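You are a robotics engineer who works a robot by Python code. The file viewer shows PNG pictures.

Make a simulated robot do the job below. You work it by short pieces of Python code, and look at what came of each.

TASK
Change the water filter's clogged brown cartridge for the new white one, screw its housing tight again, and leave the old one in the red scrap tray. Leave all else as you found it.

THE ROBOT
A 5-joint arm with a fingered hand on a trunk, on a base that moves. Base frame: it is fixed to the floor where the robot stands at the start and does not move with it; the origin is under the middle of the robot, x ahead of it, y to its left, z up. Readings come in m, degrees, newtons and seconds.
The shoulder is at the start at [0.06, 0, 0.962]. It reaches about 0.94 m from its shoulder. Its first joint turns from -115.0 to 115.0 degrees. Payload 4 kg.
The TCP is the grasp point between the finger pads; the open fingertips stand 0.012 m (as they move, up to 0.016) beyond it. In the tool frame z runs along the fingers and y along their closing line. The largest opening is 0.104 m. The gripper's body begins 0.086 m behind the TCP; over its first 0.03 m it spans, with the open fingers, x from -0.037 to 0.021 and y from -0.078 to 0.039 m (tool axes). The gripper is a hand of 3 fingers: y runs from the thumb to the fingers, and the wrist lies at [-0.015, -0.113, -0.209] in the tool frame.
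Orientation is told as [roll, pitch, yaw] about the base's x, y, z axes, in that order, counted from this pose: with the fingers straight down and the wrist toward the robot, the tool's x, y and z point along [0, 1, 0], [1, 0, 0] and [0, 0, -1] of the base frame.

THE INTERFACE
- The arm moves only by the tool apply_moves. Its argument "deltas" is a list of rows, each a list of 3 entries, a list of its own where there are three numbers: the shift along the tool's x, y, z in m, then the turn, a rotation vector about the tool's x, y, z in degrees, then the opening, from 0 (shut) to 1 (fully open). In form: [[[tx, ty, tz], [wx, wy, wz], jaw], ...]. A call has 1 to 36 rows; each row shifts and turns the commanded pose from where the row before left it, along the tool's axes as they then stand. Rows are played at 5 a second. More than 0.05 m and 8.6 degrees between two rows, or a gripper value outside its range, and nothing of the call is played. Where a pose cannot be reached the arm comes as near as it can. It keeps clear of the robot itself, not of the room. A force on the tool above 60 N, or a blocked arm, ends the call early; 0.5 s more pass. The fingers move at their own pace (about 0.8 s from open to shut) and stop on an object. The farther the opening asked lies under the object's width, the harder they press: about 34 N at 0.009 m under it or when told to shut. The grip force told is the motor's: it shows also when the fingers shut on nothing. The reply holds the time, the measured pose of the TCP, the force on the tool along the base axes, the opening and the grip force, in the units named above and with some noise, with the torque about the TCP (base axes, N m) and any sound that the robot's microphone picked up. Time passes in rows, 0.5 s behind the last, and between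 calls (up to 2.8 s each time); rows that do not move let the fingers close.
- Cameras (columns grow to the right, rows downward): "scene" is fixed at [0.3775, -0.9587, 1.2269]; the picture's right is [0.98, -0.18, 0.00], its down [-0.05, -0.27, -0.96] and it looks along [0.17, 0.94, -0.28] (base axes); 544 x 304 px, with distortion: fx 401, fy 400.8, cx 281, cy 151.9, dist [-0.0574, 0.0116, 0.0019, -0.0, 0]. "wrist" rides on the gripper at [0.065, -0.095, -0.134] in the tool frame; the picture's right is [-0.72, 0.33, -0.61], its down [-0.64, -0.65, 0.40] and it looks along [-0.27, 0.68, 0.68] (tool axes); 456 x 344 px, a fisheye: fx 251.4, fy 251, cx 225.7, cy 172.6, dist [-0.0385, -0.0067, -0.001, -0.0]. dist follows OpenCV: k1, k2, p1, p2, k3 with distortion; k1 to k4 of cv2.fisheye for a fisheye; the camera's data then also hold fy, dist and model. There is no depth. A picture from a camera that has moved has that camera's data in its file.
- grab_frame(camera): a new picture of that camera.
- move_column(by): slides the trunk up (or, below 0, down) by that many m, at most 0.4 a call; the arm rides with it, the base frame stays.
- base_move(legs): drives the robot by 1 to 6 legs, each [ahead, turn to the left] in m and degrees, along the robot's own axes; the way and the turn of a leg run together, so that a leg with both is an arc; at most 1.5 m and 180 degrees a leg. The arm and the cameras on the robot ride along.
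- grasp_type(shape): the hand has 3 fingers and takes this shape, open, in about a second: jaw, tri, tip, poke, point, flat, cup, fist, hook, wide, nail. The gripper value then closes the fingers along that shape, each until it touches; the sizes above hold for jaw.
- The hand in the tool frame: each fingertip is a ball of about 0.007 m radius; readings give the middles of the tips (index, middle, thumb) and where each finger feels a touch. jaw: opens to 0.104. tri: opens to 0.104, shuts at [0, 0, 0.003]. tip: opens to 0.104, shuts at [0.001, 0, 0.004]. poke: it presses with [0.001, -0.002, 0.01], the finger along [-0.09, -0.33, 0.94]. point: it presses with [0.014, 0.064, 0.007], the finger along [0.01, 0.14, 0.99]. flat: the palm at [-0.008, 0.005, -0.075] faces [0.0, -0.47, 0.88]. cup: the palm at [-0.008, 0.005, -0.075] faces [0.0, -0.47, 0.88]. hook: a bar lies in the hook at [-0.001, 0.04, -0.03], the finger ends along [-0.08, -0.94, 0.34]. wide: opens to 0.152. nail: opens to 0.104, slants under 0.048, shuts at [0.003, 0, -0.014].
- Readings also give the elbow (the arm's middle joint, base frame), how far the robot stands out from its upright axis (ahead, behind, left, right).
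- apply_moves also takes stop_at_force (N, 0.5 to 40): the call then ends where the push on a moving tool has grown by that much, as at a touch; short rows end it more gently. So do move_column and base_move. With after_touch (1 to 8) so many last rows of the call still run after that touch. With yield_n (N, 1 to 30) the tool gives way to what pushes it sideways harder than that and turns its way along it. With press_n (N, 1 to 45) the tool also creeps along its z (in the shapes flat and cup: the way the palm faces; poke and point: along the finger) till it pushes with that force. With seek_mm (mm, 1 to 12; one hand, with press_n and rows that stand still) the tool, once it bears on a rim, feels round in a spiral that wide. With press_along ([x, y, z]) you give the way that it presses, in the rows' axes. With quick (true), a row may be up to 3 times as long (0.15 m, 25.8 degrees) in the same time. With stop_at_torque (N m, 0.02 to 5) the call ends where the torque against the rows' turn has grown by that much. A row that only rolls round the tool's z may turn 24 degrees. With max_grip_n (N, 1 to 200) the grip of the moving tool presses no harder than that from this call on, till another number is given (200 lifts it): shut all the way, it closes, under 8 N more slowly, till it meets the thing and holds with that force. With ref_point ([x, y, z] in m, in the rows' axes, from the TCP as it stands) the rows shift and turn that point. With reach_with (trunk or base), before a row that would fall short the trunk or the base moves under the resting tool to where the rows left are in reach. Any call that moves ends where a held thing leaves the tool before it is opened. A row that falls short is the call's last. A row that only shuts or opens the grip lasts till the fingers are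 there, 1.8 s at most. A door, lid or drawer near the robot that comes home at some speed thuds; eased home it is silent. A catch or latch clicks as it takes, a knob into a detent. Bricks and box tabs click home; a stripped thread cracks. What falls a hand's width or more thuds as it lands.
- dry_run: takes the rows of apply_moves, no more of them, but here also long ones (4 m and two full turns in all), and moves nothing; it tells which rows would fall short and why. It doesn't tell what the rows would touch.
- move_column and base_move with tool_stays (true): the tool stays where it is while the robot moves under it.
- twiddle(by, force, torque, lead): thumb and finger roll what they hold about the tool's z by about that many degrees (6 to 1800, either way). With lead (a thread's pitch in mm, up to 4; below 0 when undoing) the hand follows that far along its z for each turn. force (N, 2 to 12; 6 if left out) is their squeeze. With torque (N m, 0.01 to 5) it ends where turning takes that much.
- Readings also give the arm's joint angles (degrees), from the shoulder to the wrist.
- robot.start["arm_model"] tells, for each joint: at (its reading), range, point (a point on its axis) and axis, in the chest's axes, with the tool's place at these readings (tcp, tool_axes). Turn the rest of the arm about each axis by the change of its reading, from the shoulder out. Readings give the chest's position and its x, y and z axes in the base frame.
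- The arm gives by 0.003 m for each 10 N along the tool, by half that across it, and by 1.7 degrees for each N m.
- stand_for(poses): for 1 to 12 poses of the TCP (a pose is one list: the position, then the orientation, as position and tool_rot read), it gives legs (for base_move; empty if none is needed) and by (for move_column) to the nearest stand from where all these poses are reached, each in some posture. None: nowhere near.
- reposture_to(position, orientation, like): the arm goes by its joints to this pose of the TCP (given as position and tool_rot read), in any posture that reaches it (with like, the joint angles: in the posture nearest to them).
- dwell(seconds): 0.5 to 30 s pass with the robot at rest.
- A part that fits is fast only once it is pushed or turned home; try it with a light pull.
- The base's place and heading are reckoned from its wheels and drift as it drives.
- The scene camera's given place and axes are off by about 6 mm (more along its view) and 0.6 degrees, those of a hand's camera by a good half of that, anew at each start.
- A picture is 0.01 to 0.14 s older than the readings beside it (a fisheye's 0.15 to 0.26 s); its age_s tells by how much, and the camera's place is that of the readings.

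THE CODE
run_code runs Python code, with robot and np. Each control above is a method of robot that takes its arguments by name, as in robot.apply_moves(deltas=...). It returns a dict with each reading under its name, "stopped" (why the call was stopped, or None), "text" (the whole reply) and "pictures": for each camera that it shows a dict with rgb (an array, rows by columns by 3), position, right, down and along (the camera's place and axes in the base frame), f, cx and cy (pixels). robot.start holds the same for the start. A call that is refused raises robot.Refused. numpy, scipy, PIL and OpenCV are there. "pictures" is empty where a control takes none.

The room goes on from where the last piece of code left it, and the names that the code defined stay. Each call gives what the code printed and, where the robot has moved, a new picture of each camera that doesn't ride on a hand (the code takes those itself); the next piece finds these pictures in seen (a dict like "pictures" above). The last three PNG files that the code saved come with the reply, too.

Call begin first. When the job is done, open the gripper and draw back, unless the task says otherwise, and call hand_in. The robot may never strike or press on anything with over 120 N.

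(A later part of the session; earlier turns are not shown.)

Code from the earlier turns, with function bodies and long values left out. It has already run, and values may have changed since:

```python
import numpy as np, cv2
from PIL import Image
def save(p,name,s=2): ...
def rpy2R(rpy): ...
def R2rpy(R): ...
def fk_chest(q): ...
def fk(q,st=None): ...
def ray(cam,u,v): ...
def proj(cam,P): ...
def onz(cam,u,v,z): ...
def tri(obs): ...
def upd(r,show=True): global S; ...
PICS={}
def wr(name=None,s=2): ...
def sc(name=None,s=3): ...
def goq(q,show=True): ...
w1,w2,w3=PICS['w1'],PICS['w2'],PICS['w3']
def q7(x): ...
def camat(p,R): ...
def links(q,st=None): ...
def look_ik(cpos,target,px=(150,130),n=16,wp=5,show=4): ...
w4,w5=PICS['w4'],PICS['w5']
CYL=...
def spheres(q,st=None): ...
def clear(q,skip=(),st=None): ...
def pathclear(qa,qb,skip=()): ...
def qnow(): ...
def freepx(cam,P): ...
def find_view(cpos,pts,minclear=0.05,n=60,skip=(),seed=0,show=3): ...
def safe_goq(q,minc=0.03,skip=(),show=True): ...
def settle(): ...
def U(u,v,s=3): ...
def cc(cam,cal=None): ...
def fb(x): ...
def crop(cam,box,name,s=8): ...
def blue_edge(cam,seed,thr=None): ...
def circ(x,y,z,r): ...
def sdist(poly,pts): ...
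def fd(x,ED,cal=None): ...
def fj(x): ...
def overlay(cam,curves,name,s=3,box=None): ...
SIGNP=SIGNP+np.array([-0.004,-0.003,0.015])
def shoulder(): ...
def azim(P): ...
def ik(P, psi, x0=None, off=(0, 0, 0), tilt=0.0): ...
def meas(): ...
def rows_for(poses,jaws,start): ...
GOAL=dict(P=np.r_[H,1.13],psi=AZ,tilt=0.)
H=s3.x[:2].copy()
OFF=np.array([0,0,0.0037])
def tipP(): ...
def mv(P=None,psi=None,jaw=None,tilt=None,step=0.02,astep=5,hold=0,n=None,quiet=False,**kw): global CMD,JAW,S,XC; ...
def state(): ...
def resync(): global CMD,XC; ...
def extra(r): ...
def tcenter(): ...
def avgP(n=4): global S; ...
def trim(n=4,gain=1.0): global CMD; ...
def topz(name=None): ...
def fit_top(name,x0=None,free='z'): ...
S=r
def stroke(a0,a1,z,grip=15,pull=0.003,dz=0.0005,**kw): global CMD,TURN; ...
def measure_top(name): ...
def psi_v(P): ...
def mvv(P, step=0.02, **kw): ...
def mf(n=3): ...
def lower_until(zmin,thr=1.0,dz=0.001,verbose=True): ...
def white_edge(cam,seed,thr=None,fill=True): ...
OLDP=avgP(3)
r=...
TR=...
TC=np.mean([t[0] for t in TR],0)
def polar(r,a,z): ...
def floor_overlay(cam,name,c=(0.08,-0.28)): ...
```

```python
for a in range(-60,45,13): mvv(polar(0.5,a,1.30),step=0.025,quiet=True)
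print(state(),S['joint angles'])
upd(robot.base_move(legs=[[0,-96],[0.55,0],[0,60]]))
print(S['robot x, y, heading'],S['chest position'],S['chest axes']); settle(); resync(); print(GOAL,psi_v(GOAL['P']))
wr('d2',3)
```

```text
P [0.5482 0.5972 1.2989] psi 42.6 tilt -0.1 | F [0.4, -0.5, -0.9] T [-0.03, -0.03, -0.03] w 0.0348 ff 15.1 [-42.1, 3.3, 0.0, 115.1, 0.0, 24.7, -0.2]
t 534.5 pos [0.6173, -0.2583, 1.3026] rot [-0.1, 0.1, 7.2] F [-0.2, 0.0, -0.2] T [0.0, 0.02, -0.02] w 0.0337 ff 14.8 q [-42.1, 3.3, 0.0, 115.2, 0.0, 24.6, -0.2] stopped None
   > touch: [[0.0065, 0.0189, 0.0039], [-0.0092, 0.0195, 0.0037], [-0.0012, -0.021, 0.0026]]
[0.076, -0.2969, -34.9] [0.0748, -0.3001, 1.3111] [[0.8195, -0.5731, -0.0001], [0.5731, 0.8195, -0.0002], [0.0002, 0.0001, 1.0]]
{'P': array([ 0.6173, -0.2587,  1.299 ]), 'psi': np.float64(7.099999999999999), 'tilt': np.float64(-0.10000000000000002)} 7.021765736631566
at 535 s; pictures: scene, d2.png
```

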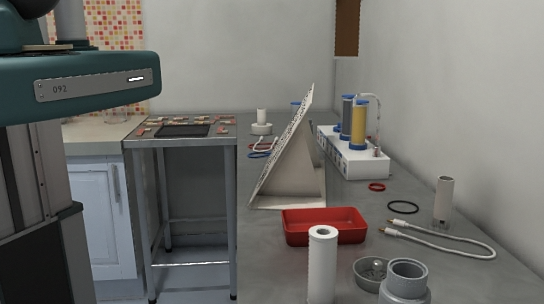

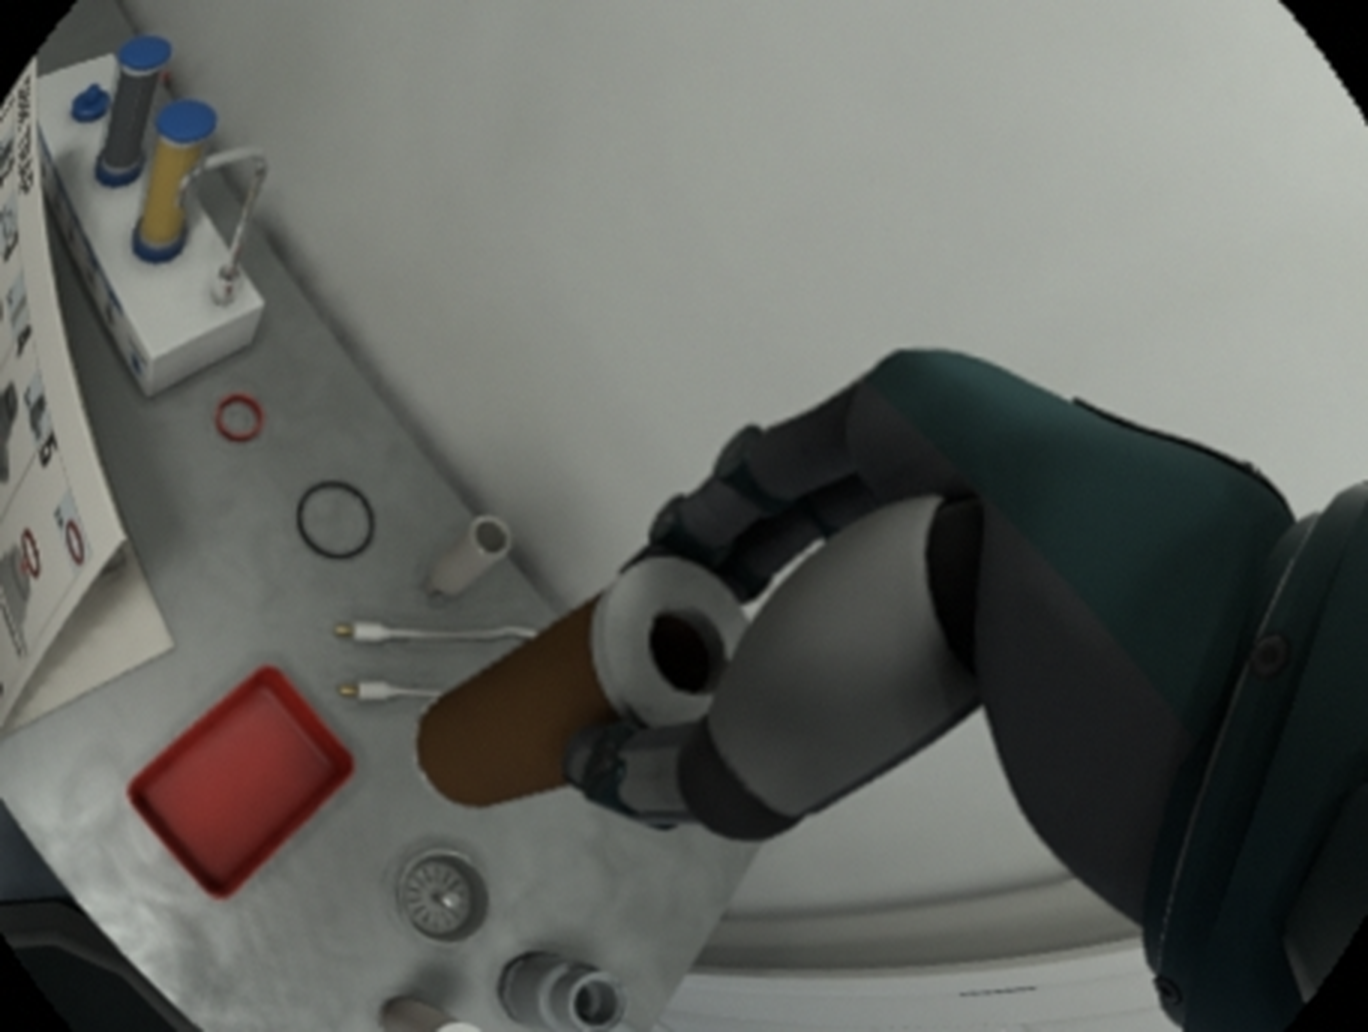

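```python
d2=cc(PICS['d2'])
T4=np.array([onz(d2,*U(*a),0.855) for a in [(124,792),(221,903),(358,766),(269,661)]]); print(T4,T4.mean(0))
print('sign',onz(d2,*U(125,541),1.09),'ring',onz(d2,*U(335,519),0.817),onz(cc(w4),*U(590,477),0.817))
TC=T4.mean(0)
for P in ([TC[0],TC[1],0.93],[TC[0]-0.015,TC[1]-0.005,0.93],[0.54,-0.42,0.925]):
    x=ik(np.array(P),psi_v(P),off=OFF); print(np.round(P,3),x.round(1),clear(q7(x)))
```

```text
[[ 0.5202 -0.152   0.855 ]
 [ 0.5118 -0.2573  0.855 ]
 [ 0.6759 -0.2713  0.855 ]
 [ 0.6854 -0.1645  0.855 ]] [ 0.5983 -0.2113  0.855 ]
sign [ 0.5994 -0.0906  1.09  ] ring [ 0.8381 -0.1098  0.817 ] [ 0.8343 -0.0949  0.817 ]
[ 0.598 -0.211  0.93 ] [-47.8  52.3 119.9 -29.2  -0. ] [('sign', (0.105, 'h10')), ('counter', (0.108, 'h0')), ('new', (0.159, 'h7'))]
[ 0.583 -0.216  0.93 ] [-47.7  51.7 122.8 -31.5  -0. ] [('counter', (0.108, 'h0')), ('sign', (0.117, 'h10')), ('new', (0.154, 'h7'))]
[ 0.54  -0.42   0.925] [-21.4  51.4 131.  -39.4  -0. ] [('trap', (0.017, 'h0')), ('new', (0.019, 'h0')), ('counter', (0.103, 'h0'))]
at 535 s; pictures: none, as the robot has not moved
```

```python
SHIFT=np.array([0.002,-0.015,0]); SIGNP0=SIGNP.copy(); CYL0=dict(CYL)
SIGNP=SIGNP0+SHIFT; CYL={k:(v[0]+SHIFT[0],v[1]+SHIFT[1],v[2],v[3]) for k,v in CYL0.items()}
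TP=np.array([0.595,-0.213])
mvv(np.r_[0.59,-0.24,1.28],step=0.015,quiet=True)
for z in np.linspace(1.28,0.93,8): print(round(z,2),clear(q7(ik(np.r_[TP,z],psi_v(np.r_[TP,z]),off=OFF)))[:2])
mvv(np.r_[0.59,-0.23,1.1],step=0.015,quiet=True)
mvv(np.r_[TP,1.0],step=0.012,hold=2); print(trim(gain=0.7))
mvv(np.r_[TP,0.95],step=0.004,hold=3,stop_at_force=3); wr('d3',3)
```

```text
1.28 [('sign', (0.206, 'h0')), ('wall', (0.293, 'h2'))]
1.23 [('sign', (0.166, 'h0')), ('wall', (0.293, 'h2'))]
1.18 [('sign', (0.132, 'h0')), ('wall', (0.293, 'h2'))]
1.13 [('sign', (0.109, 'h0')), ('new', (0.258, 'h1'))]
1.08 [('sign', (0.103, 'h2')), ('new', (0.225, 'h1'))]
1.03 [('sign', (0.096, 'h6')), ('new', (0.198, 'h1'))]
0.98 [('sign', (0.094, 'h6')), ('counter', (0.158, 'h0'))]
0.93 [('sign', (0.098, 'h10')), ('counter', (0.108, 'h0'))]
P [ 0.5951 -0.2108  0.9996] psi 13.0 tilt -0.2 | F [-0.2, -0.3, -1.6] T [0.01, 0.0, -0.01] w 0.0333 ff 15.1 | err [ 0.1  2.2 -0.4]  mean force: [0.22, 0.37, -0.84]
[ 0.   2.3 -0.5]
P [ 0.5944 -0.2116  0.9515] psi 12.9 tilt -0.2 | F [0.4, 0.2, -0.6] T [0.01, -0.03, 0.02] w 0.0323 ff 14.8 | err [-0.6  1.4  1.5]  mean force: [-0.08, -0.14, -1.09]
at 547 s; pictures: scene, d3.png
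```

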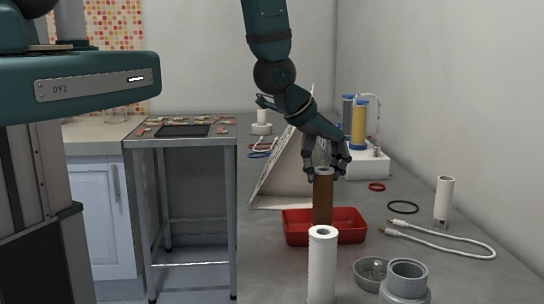

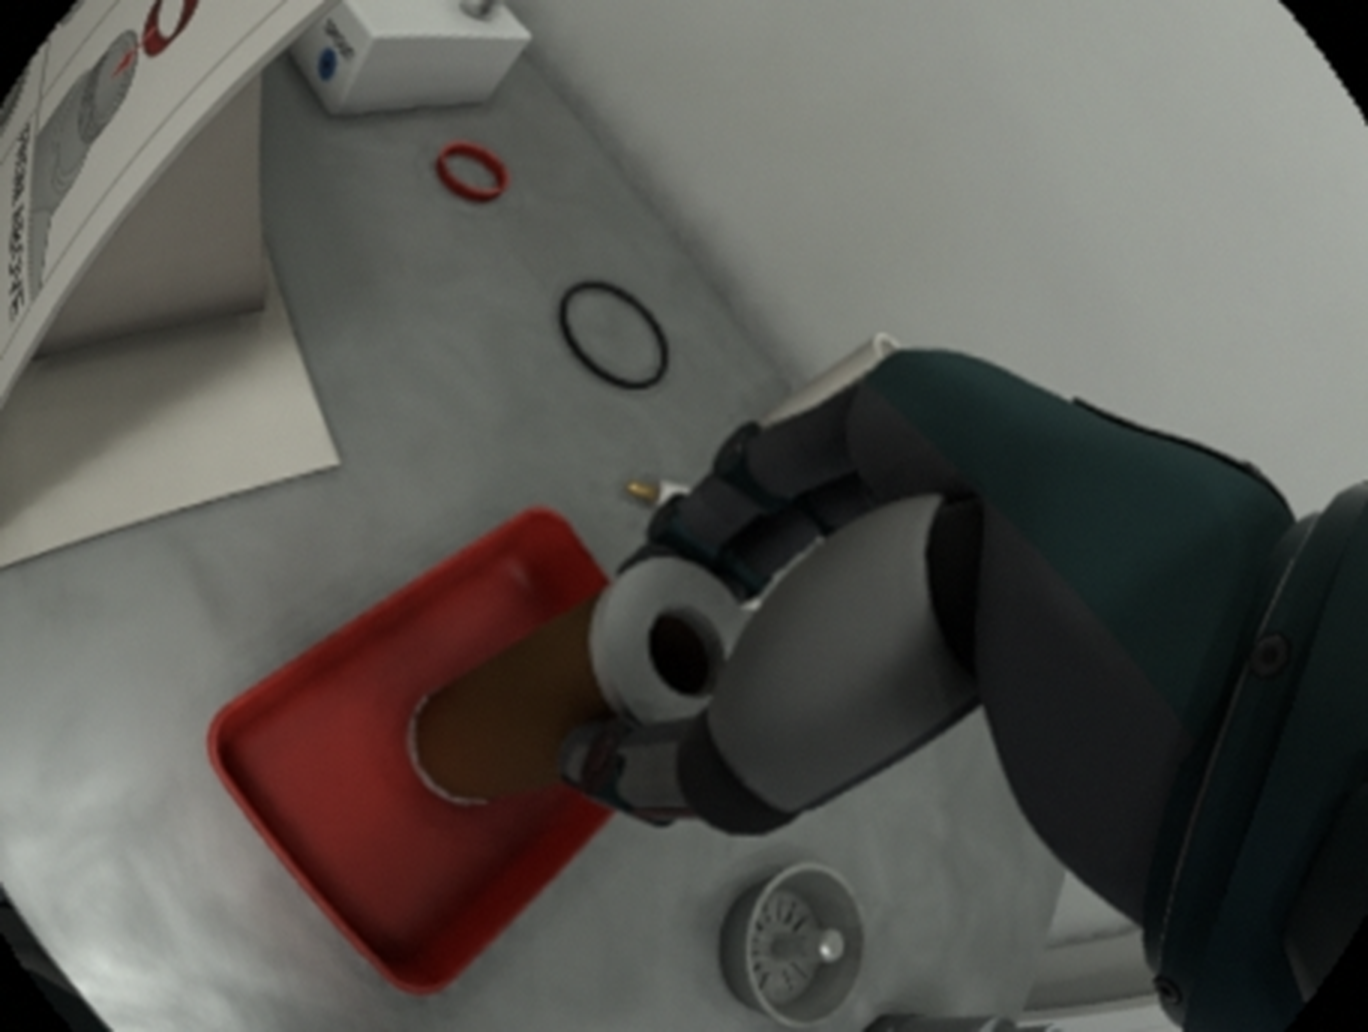

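```python
mvv(np.r_[TP,0.94],step=0.002,hold=3,stop_at_force=3)
ok=lower_until(0.92,thr=0.8,dz=0.0012)
print(ok)
if ok:
    OLDSET=avgP(2); print(OLDSET)
    mv(jaw=0.42,hold=2); mv(jaw=0.5,hold=1); mv(jaw=0.7,hold=1)
    mvv(np.r_[TP,0.98],step=0.008,hold=2); wr('d4',3)
```

```text
P [ 0.5945 -0.2119  0.941 ] psi 12.9 tilt -0.2 | F [-0.2, -0.4, -0.5] T [-0.01, 0.01, 0.0] w 0.0323 ff 15.1 | err [-0.5  1.1  1. ]  mean force: [-0.26, -0.05, -0.52]
0.9388 [ 0.595  -0.212   0.9403] [ 0.21  0.2  -0.68] [0.0, 0.0, 0.0]
0.9376 [ 0.5952 -0.2118  0.9398] [-0.15 -0.03 -0.65] [-0.02, 0.0, 0.01]
0.9364 [ 0.5956 -0.2126  0.9377] [ 0.35 -0.18 -0.79] [0.03, -0.01, 0.0]
0.9352 [ 0.5952 -0.2118  0.9365] [-0.42  0.28 -0.41] [0.0, 0.01, -0.03]
0.934 [ 0.5955 -0.214   0.9352] [-0.19  0.15 -0.93] [-0.01, 0.0, -0.02]
0.9328 [ 0.5948 -0.2119  0.9335] [ 0.02  0.06 -0.65] [-0.01, 0.02, 0.02]
0.9316 [ 0.5964 -0.2125  0.9335] [ 0.59 -0.56  1.56] [0.05, 0.01, -0.03]
True
[ 0.5964 -0.2125  0.9335]
P [ 0.5963 -0.2124  0.9331] psi 12.9 tilt -0.2 | F [-0.3, 0.9, -0.2] T [-0.01, -0.02, 0.02] w 0.0431 ff 0.1 | err [1.3 0.6 1.5]  mean force: [0.02, -0.07, -0.04]
P [ 0.5963 -0.2125  0.9332] psi 12.9 tilt -0.2 | F [-0.3, 0.8, 0.5] T [-0.02, 0.0, 0.01] w 0.0512 ff 0.0 | err [1.3 0.5 1.6]  mean force: [-0.11, -0.05, -0.28]
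P [ 0.595  -0.212   0.9343] psi 12.9 tilt -0.2 | F [0.4, -0.2, -0.5] T [-0.02, 0.0, 0.0] w 0.0738 ff 0.0 | err [-0.   1.   2.7] 
P [ 0.5953 -0.2118  0.9809] psi 12.9 tilt -0.2 | F [0.3, -0.2, -0.5] T [0.04, 0.01, 0.03] w 0.0738 ff 0.1 | err [0.3 1.2 0.9]  mean force: [-0.29, -0.04, 0.12]
at 561 s; pictures: scene, d4.png
```

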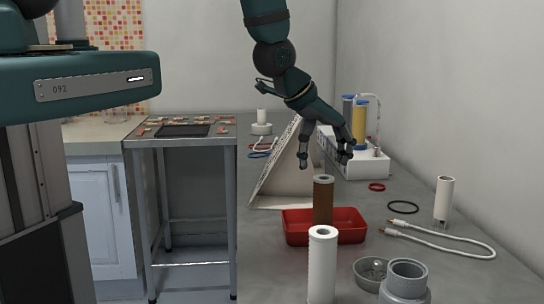

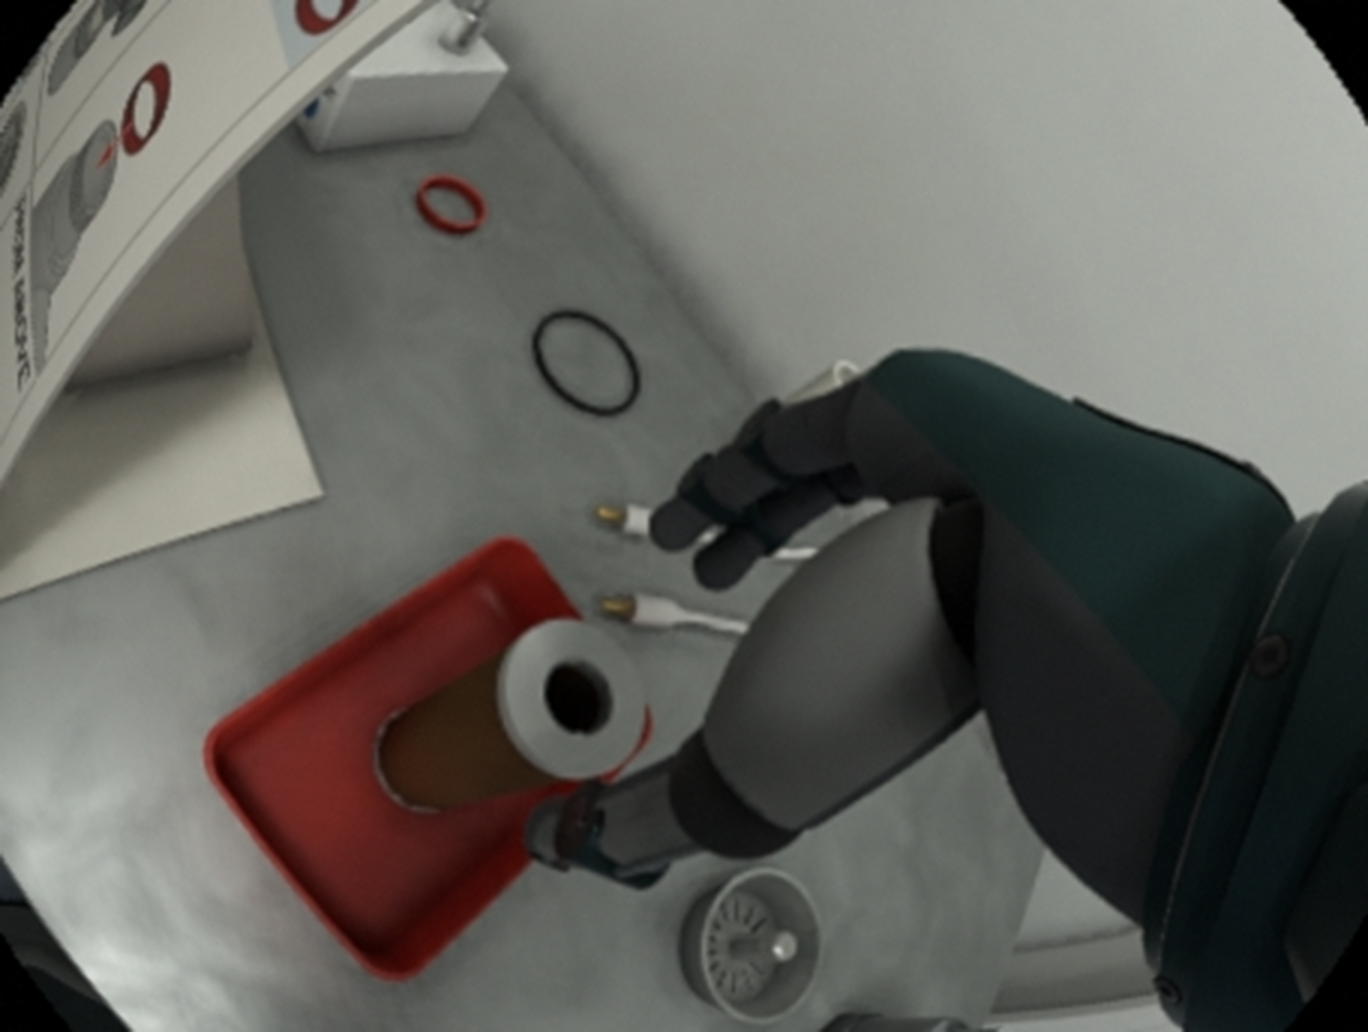

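```python
CYL['old']=(0.596,-0.2125,0.023,0.95)
mvv(np.r_[TP,1.04],step=0.015,quiet=True)
N=np.array([0.538,-0.435])
mvv(np.r_[0.555,-0.50,1.04],step=0.015,hold=3); wr('e0',2)
mvv(np.r_[N,1.04],step=0.015,hold=2); print(trim(gain=0.7))
mvv(np.r_[N,0.98],step=0.01,hold=3); wr('e1',3)
```

```text
P [ 0.5575 -0.501   1.0412] psi -22.6 tilt -0.2 | F [0.3, 0.3, 0.3] T [0.04, -0.01, 0.03] w 0.0738 ff 0.1 | err [ 2.5 -1.   1.2]  mean force: [-0.06, -0.49, 0.19]
P [ 0.5375 -0.4364  1.0406] psi -15.4 tilt -0.1 | F [-0.4, 0.0, -1.0] T [0.02, -0.04, -0.02] w 0.0738 ff 0.1 | err [-0.5 -1.4  0.6]  mean force: [0.47, 0.17, 0.17]
[-0.6 -1.3  0.5]
P [ 0.5394 -0.4356  0.9808] psi -15.4 tilt -0.1 | F [0.2, 0.9, -0.6] T [-0.01, 0.01, 0.03] w 0.0738 ff 0.0 | err [ 1.4 -0.6  0.8]  mean force: [0.04, 0.04, -0.16]
at 575 s; pictures: scene, e0.png, e1.png
```

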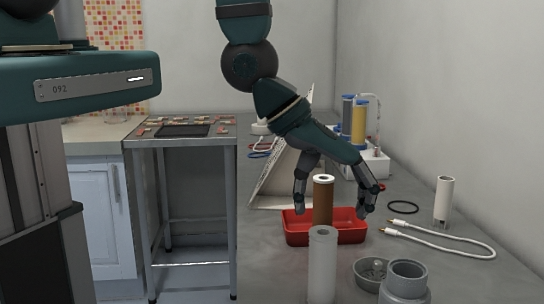

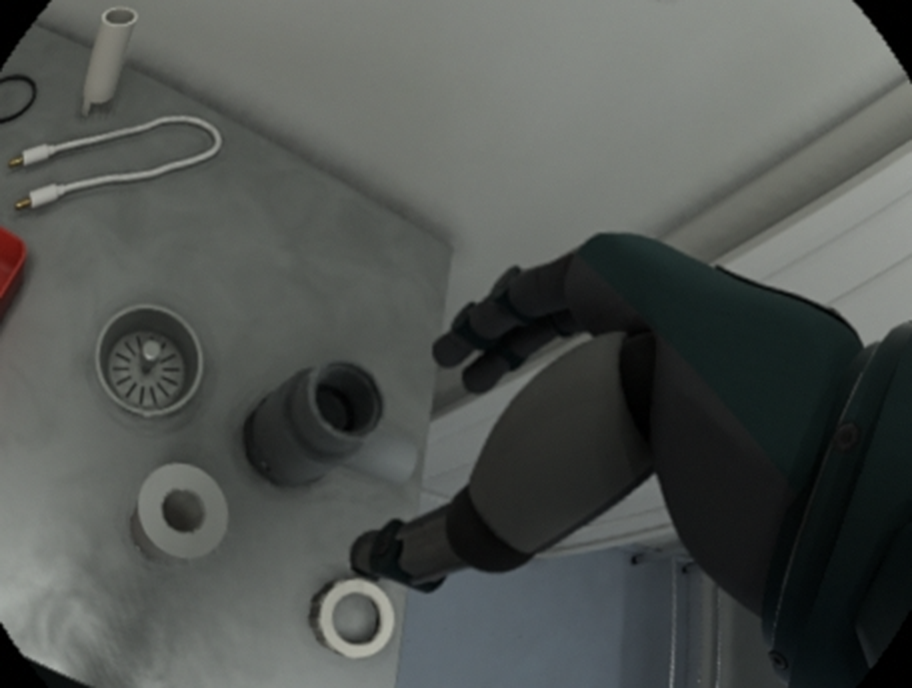

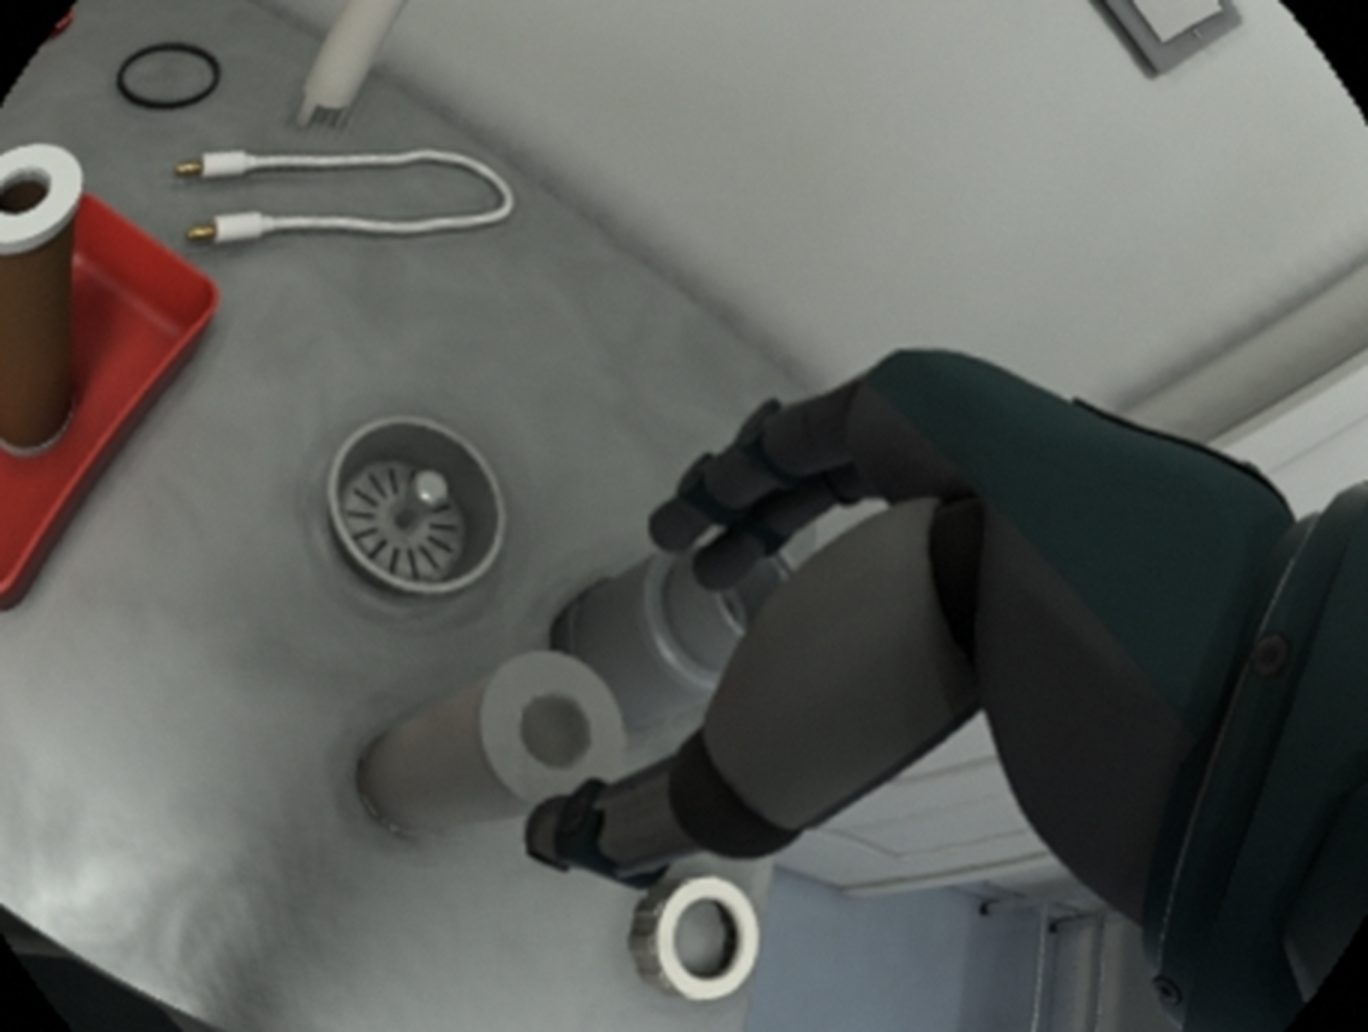

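```python
e0,e1,d4=cc(PICS['e0']),cc(PICS['e1']),cc(PICS['d4'])
NT=tri([(e0,*U(183,511,2)),(e1,*U(555,730))]); print(NT)
print('old by d4',onz(d4,*U(578,698),0.9495),'vs',OLDSET,'| b9',onz(cc(PICS['b9']),*U(571,698),1.0268),OLDP)
print('new on z',onz(e1,*U(555,730),0.9455),onz(e0,*U(183,511,2),0.9455))
print('trap top',onz(e0,*U(348,398,2),0.92),tri([(e0,*U(348,398,2)),(d2,*U(596,1000))]))
```

```text
(array([ 0.5293, -0.4329,  0.9463]), [0.0004, 0.0004])
old by d4 [ 0.595  -0.2122  0.9495] vs [ 0.5964 -0.2125  0.9335] | b9 [0.8472 0.4687 1.0268] [0.847  0.469  1.0099]
new on z [ 0.53   -0.4331  0.9455] [ 0.5291 -0.4332  0.9455]
trap top [ 0.6268 -0.5213  0.92  ] (array([ 0.6278, -0.5218,  0.9168]), [0.0009, 0.0009])
at 575 s; pictures: none, as the robot has not moved
```

```python
N=np.array([0.5303,-0.4333])
mvv(np.r_[N,0.96],step=0.005,hold=1); print(trim(gain=0.6))
mvv(np.r_[N,0.929],step=0.004,stop_at_force=3); print(trim(gain=0.6)); mv(jaw=0.55,hold=2); wr('e2',2)
mv(jaw=0.47,hold=2); mv(jaw=0,hold=4,max_grip_n=6); print(S['touch'],tcenter())
mv(jaw=0,hold=4,max_grip_n=15); print(S['touch'],tcenter()); NEWP=avgP(3); print(NEWP); wr('e3',3)
mvv(np.r_[N,0.945],step=0.003,hold=3); mvv(np.r_[N,1.05],step=0.012,hold=3); wr('e4',3)
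```

```text
P [ 0.5314 -0.4341  0.9611] psi -15.4 tilt -0.1 | F [0.6, -0.2, 0.2] T [0.01, -0.01, -0.02] w 0.0738 ff 0.1 | err [ 1.1 -0.8  1.1] 
[ 1.1 -0.8  1.1]
P [ 0.5308 -0.4319  0.9294] psi -15.4 tilt -0.2 | F [1.1, 0.5, 0.7] T [0.0, -0.02, 0.01] w 0.0738 ff 0.1 | err [0.5 1.4 0.4] 
[0.4 1.4 0.6]
P [ 0.5311 -0.4337  0.929 ] psi -15.4 tilt -0.1 | F [0.2, -0.8, -0.1] T [-0.01, 0.01, 0.0] w 0.0573 ff 0.0 | err [ 0.8 -0.4  0. ]  mean force: [0.03, 0.1, 0.15]
P [ 0.5312 -0.4337  0.929 ] psi -15.4 tilt -0.1 | F [-0.8, 0.1, -1.2] T [0.0, 0.03, 0.01] w 0.0488 ff 0.2 | err [ 0.9 -0.4  0. ]  mean force: [0.12, -0.01, 0.22]
P [ 0.5311 -0.4337  0.9291] psi -15.4 tilt -0.1 | F [0.4, 0.0, -0.1] T [0.02, -0.01, 0.01] w 0.0358 ff 5.9 | err [ 0.8 -0.4  0.1]  mean force: [0.12, 0.04, 0.31]
[[0.0064, 0.0197, 0.004], [-0.0073, 0.0179, 0.0037], [-0.0005, -0.0219, 0.0025]] (array([ 0.531 , -0.4297]), array([0.9287, 0.9291, 0.9303]))
P [ 0.5312 -0.4337  0.9289] psi -15.4 tilt -0.1 | F [-0.4, 0.2, 0.0] T [0.01, 0.0, -0.01] w 0.0348 ff 15.3 | err [ 0.9 -0.4 -0.1]  mean force: [0.01, 0.15, -0.15]
[[0.0079, 0.0192, 0.0031], [-0.0069, 0.0199, 0.0026], [-0.001, -0.0216, 0.0028]] (array([ 0.5305, -0.4341]), array([0.9294, 0.93  , 0.9298]))
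[ 0.5312 -0.4337  0.9289]
P [ 0.5299 -0.4325  0.9462] psi -15.4 tilt -0.1 | F [-0.1, -0.2, -0.4] T [-0.01, -0.01, -0.02] w 0.0348 ff 14.5 | err [-0.4  0.8  1.2]  mean force: [-0.12, -0.04, -0.58]
P [ 0.531  -0.434   1.0511] psi -15.4 tilt -0.1 | F [-0.1, 0.1, -0.1] T [0.0, -0.01, -0.02] w 0.0348 ff 15.0 | err [ 0.7 -0.7  1.1]  mean force: [-0.03, 0.62, -0.52]
at 593 s; pictures: scene, e2.png, e3.png, e4.png
```

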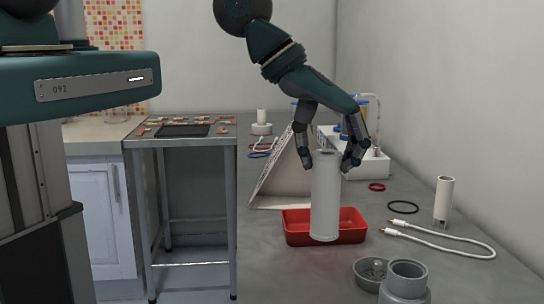

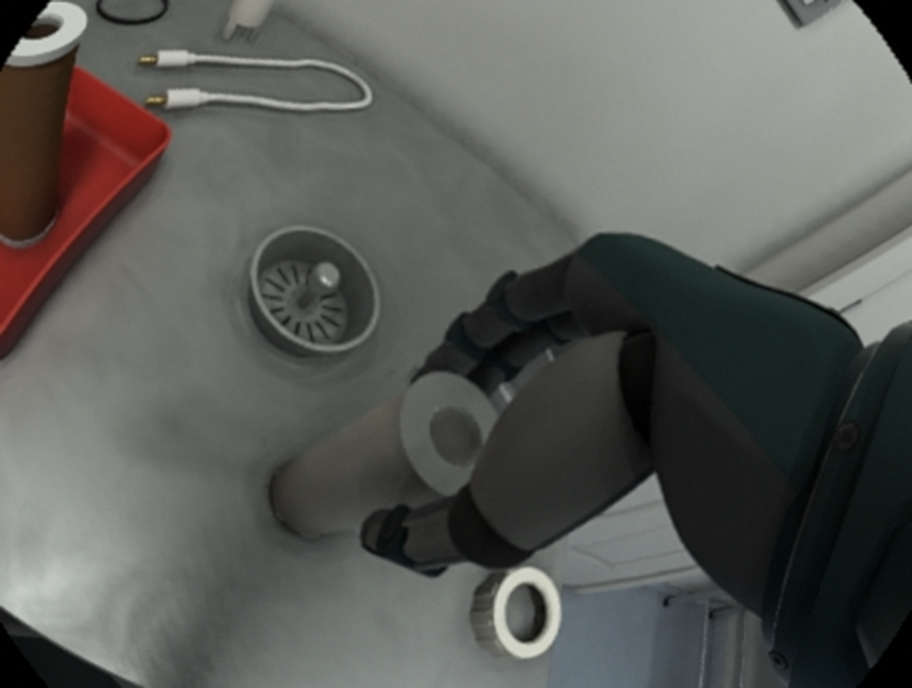

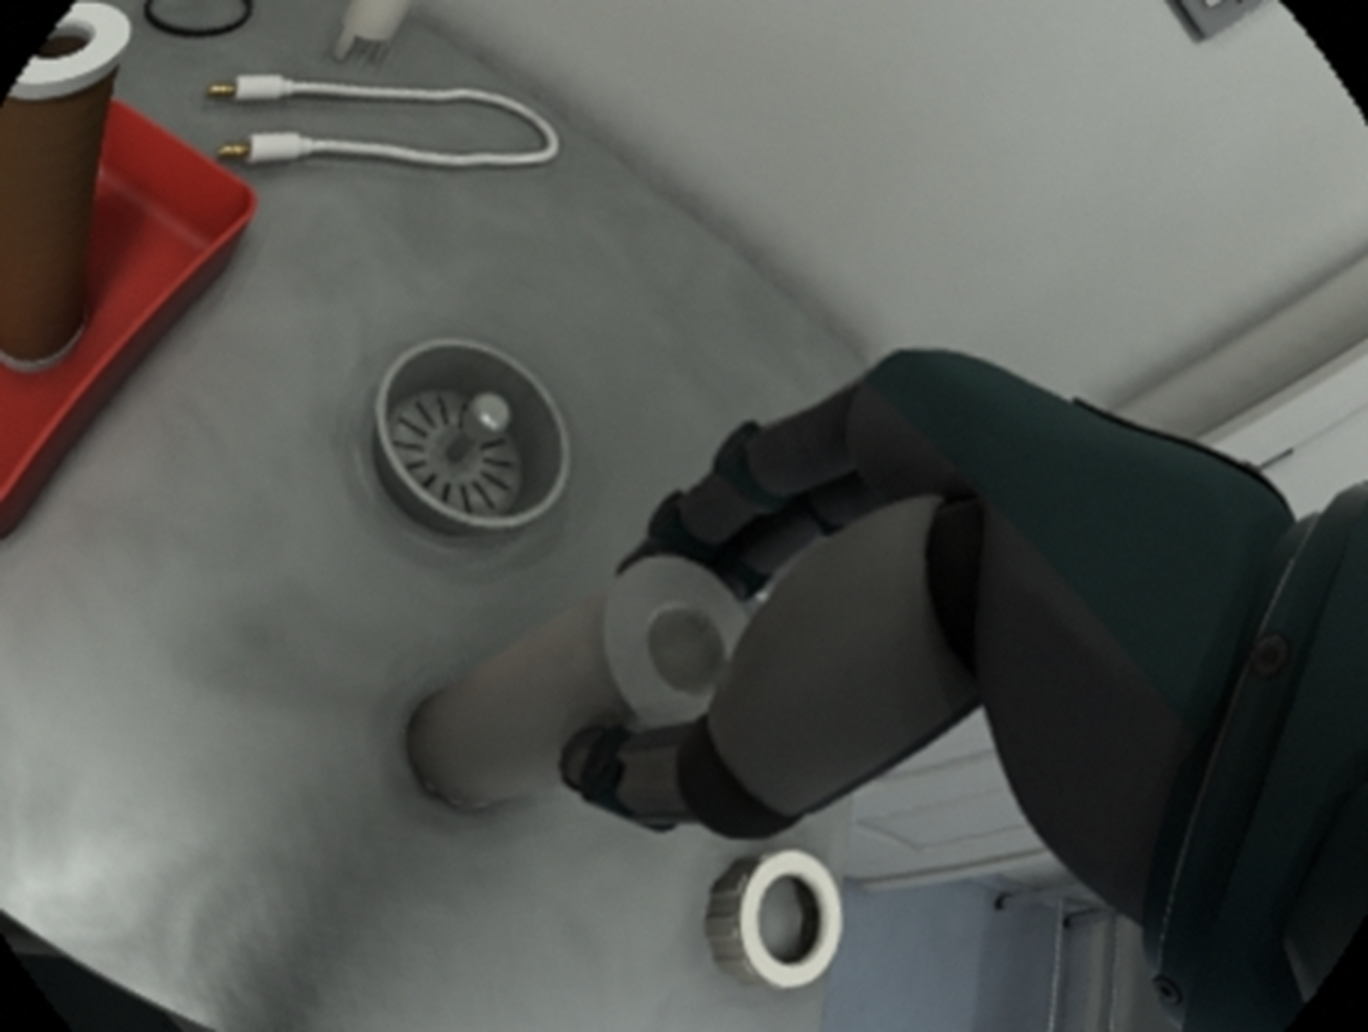

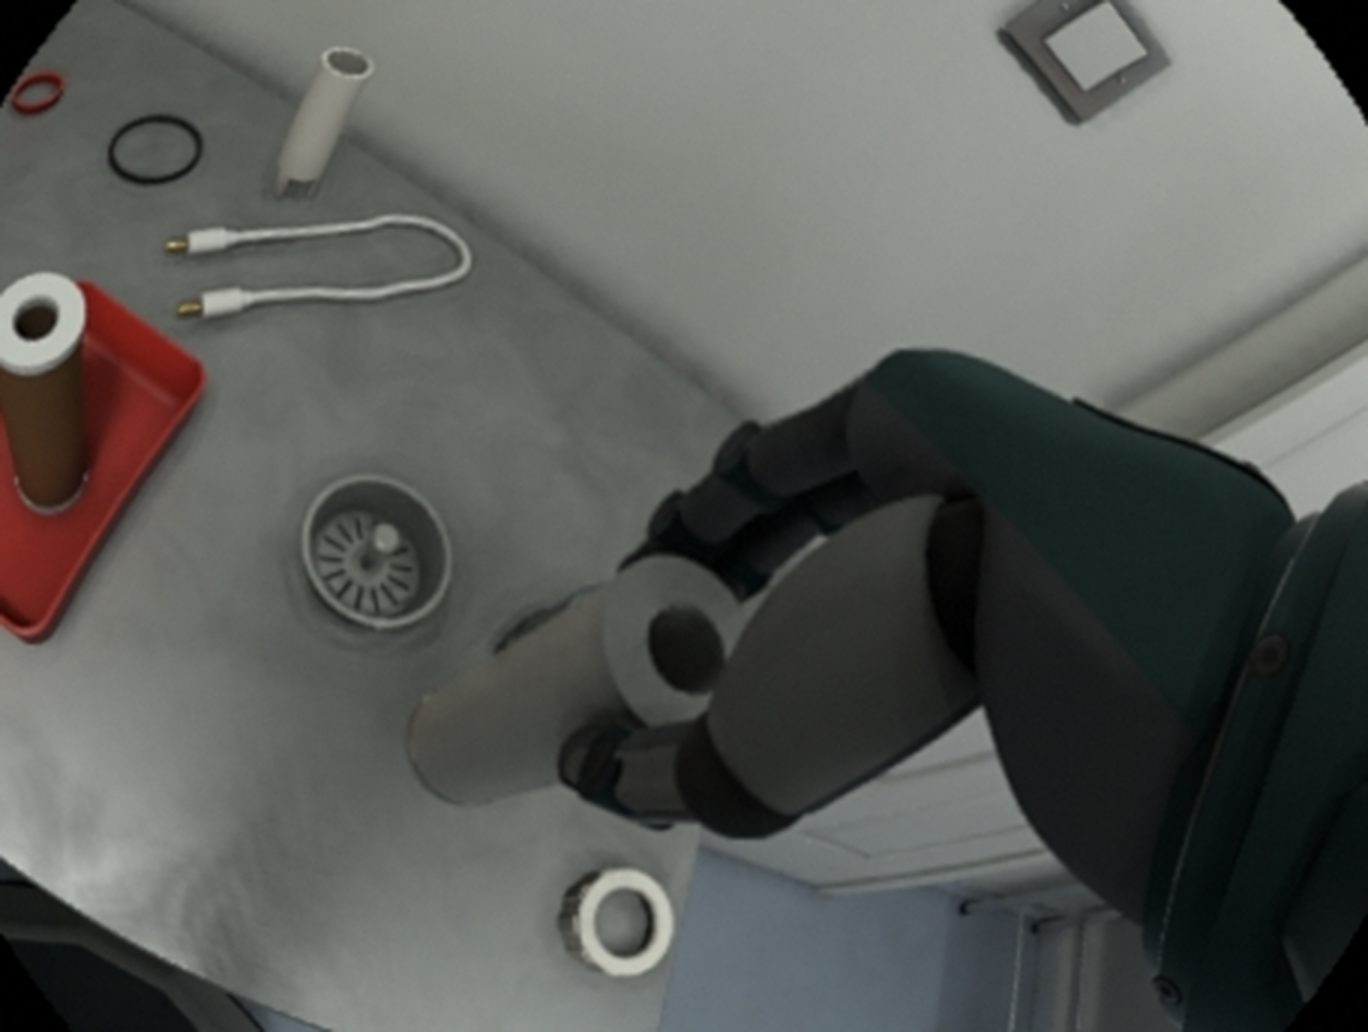

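```python
mvv(np.r_[N,1.20],step=0.015,quiet=True); mvv(polar(0.5,-5,1.30),step=0.015,quiet=True); mvv(polar(0.5,7,1.30),step=0.02)
upd(robot.base_move(legs=[[0,-60],[-0.55,0],[0,96]]))
print(S['robot x, y, heading'],S['chest position'],S['chest axes']); settle(); resync(); print(GOAL,psi_v(GOAL['P']))
wr('g0',3)
```

```text
P [ 0.6195 -0.2734  1.3002] psi 5.7 tilt 0.1 | F [-0.3, -0.1, -0.5] T [0.01, -0.01, 0.01] w 0.0348 ff 14.9 | err [-0.4  0.4  0.2] 
t 609.7 pos [0.5518, 0.5911, 1.3037] rot [-0.3, -0.1, 40.5] F [0.5, -0.3, 0.5] T [0.01, -0.01, -0.02] w 0.0348 ff 14.3 q [-40.3, 3.1, 0.0, 115.3, 0.0, 24.6, -0.4] stopped None
   > touch: [[0.0065, 0.0184, 0.0042], [-0.008, 0.0202, 0.0045], [-0.0011, -0.0208, 0.0034]]
[0.1177, 0.2574, -0.2] [0.1169, 0.2584, 1.3114] [[1.0, -0.003, 0.0], [0.003, 1.0, -0.0002], [0.0, 0.0002, 1.0]]
{'P': array([0.5521, 0.5907, 1.3   ]), 'psi': np.float64(40.3), 'tilt': np.float64(0.09999999999999999)} 39.86390248178201
at 610 s; pictures: scene, g0.png
```

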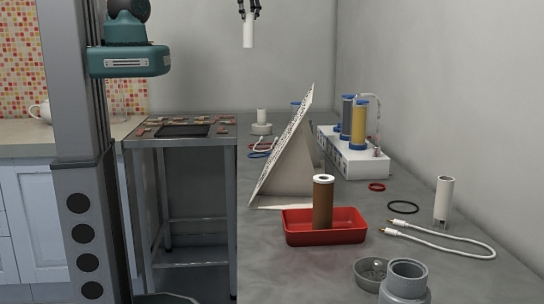

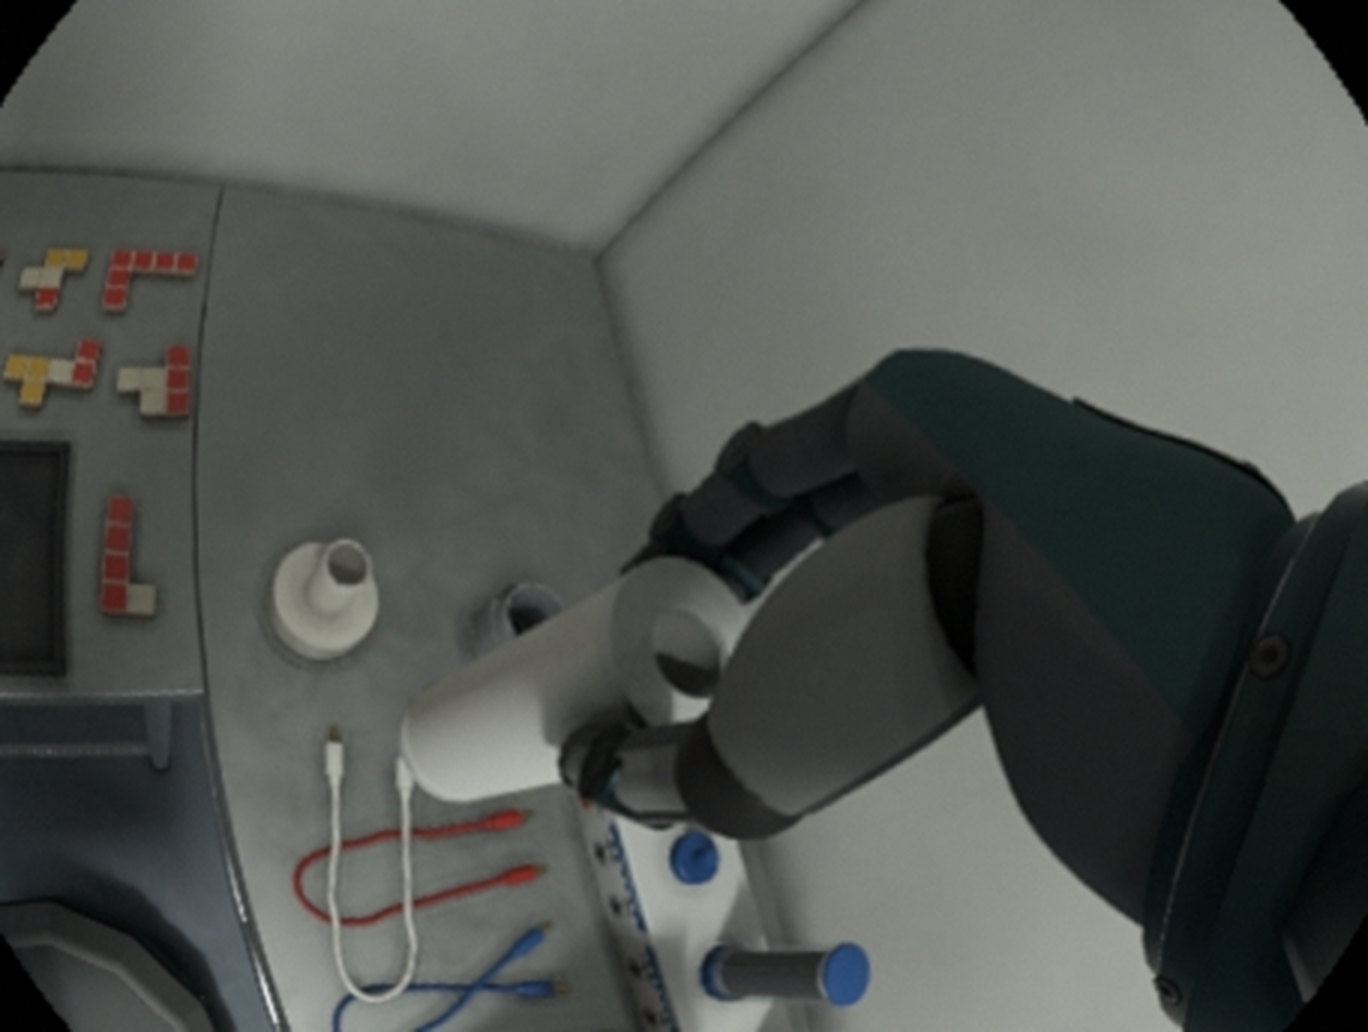

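```python
g0=cc(PICS['g0']); est=onz(g0,*U(694,857),0.893); print(est)
def blob_xy(name,guess,z,thr=16):
    cam=cc(PICS[name]); uv=proj(cam,np.r_[guess[:2],z])[0]; e=blue_edge(PICS[name],uv,thr=thr)
    W=np.array([onz(cam,u,v,z) for u,v in e])[:,:2]
    M=cv2.moments((W*1e4).astype(np.float32)); return np.array([M['m10'],M['m01']])/M['m00']/1e4,np.sqrt(M['m00']/np.pi)/1e4
H_old=H.copy()
ref=blob_xy('c3',H_old,0.892); print('ref',ref,H_old)
H=est[:2].copy(); d=H-H_old
SIGNP=SIGNP0+np.r_[d,0]; CYL={k:(v[0]+d[0],v[1]+d[1],v[2],v[3]) for k,v in CYL0.items()}
mvv(np.r_[H,1.27],step=0.015,quiet=True); mvv(np.r_[H,1.17],step=0.012,hold=1); print(trim(gain=0.7))
mvv(np.r_[H,1.15],step=0.01,hold=4); wr('g1',3)
now=blob_xy('g1',H,0.892); print(now,now[0]-ref[0])
```

```text
[0.8664 0.4446 0.893 ]
ref (array([0.8455, 0.4708]), np.float64(0.026546656992680228)) [0.8471 0.4691]
P [0.8648 0.4458 1.1682] psi 14.1 tilt -0.1 | F [0.3, 0.4, -0.4] T [0.0, 0.02, -0.02] w 0.0331 ff 15.2 | err [-1.6  1.2 -1.8] 
[-1.6  1.2 -1.7]
P [0.8648 0.4469 1.1498] psi 14.3 tilt -0.1 | F [0.1, -0.7, -0.8] T [0.0, 0.0, -0.01] w 0.0327 ff 15.3 | err [-1.6  2.3 -0.2]  mean force: [-0.09, 0.14, -0.67]
(array([0.867 , 0.4433]), np.float64(0.02649899019120175)) [ 0.0215 -0.0275]
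at 623 s; pictures: scene, g1.png
```

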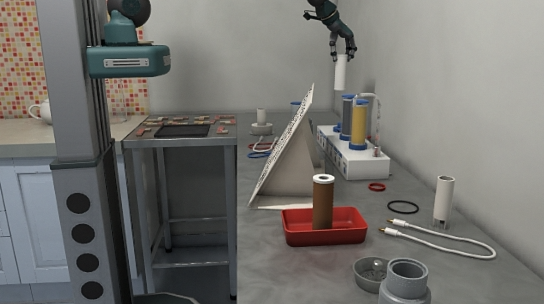

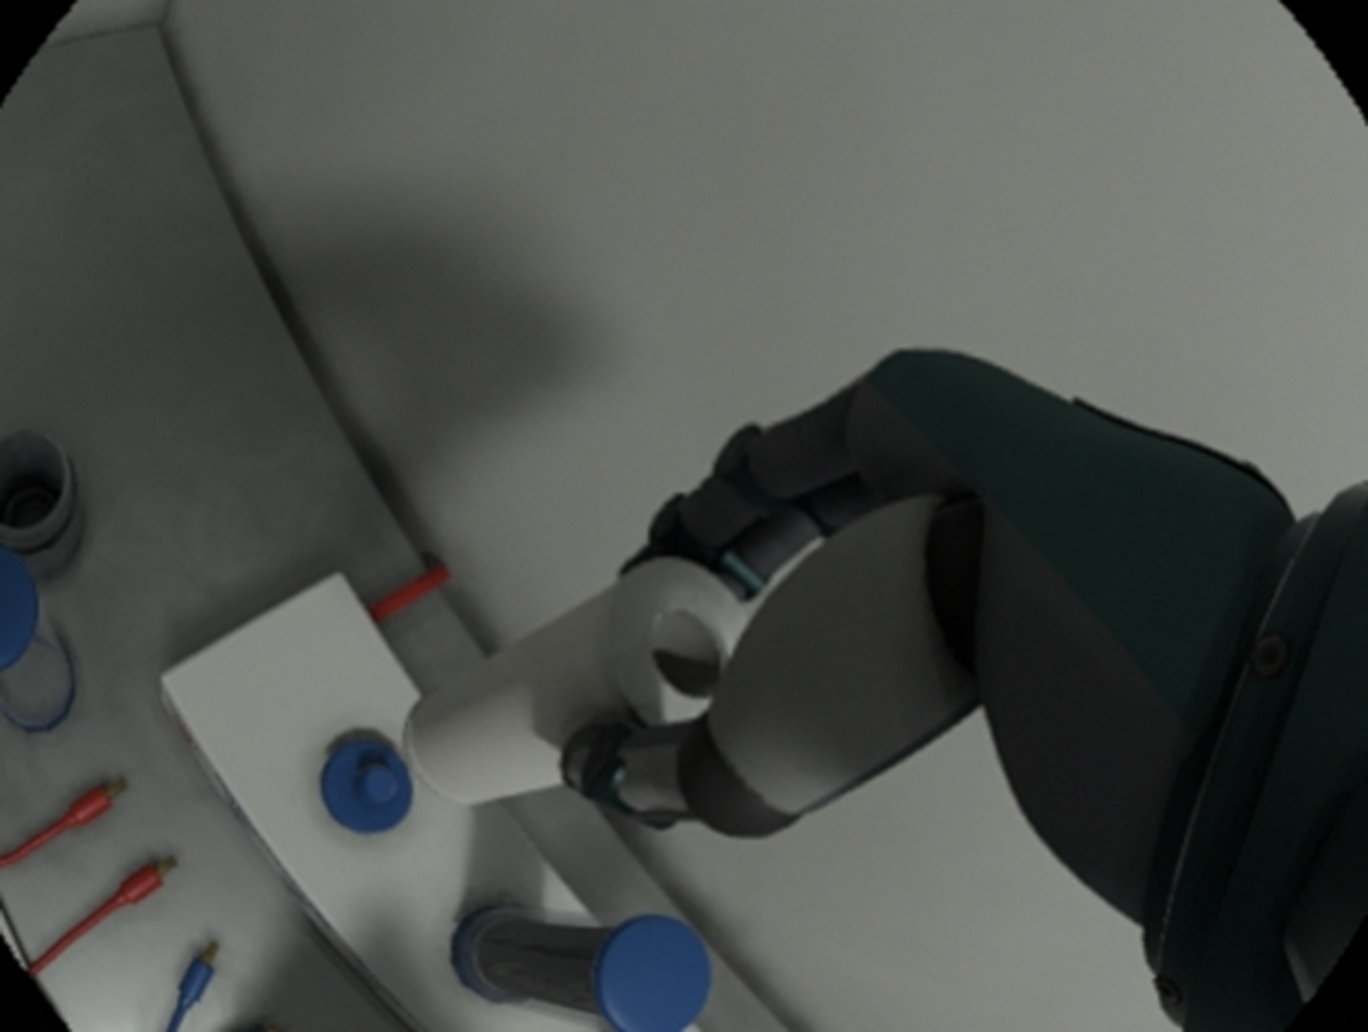

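```python
H=H_old+(now[0]-ref[0]); print(H)
d=H-H_old; SIGNP=SIGNP0+np.r_[d,0]; CYL={k:(v[0]+d[0],v[1]+d[1],v[2],v[3]) for k,v in CYL0.items()}
mvv(np.r_[H,1.09],step=0.01,hold=1); print(trim(gain=0.6))
mvv(np.r_[H,1.07],step=0.005,hold=4); wr('g2',3)
def side(names,box,out,s=10):
    ims=[cv2.resize(PICS[n]['rgb'][box[1]:box[3],box[0]:box[2]],None,fx=s,fy=s,interpolation=cv2.INTER_CUBIC) for n in names]
    ims=[np.clip(i.astype(float)*1.5,0,255).astype(np.uint8) for i in ims]
    for i in ims:
        for x in range(0,i.shape[1],10*s): i[::6,x]=(255,255,0)
        for y in range(0,i.shape[0],10*s): i[y,::6]=(255,255,0)
    Image.fromarray(np.concatenate(ims,1)).save(out)
side(['c2','g2'],(110,220,180,280),'cmp.png')
```

```text
[0.8686 0.4416]
P [0.8682 0.4426 1.0915] psi 13.8 tilt 0.0 | F [0.0, 0.6, -0.5] T [0.03, 0.01, 0.0] w 0.0327 ff 15.2 | err [-0.4  1.   1.5] 
[-0.5  1.3  1.4]
P [0.8686 0.4429 1.0709] psi 13.8 tilt 0.0 | F [-0.4, 0.6, -0.8] T [0.04, -0.02, 0.03] w 0.0330 ff 14.6 | err [0.  1.3 0.9]  mean force: [0.39, -0.16, -0.57]
at 628 s; pictures: scene, g2.png, cmp.png
```

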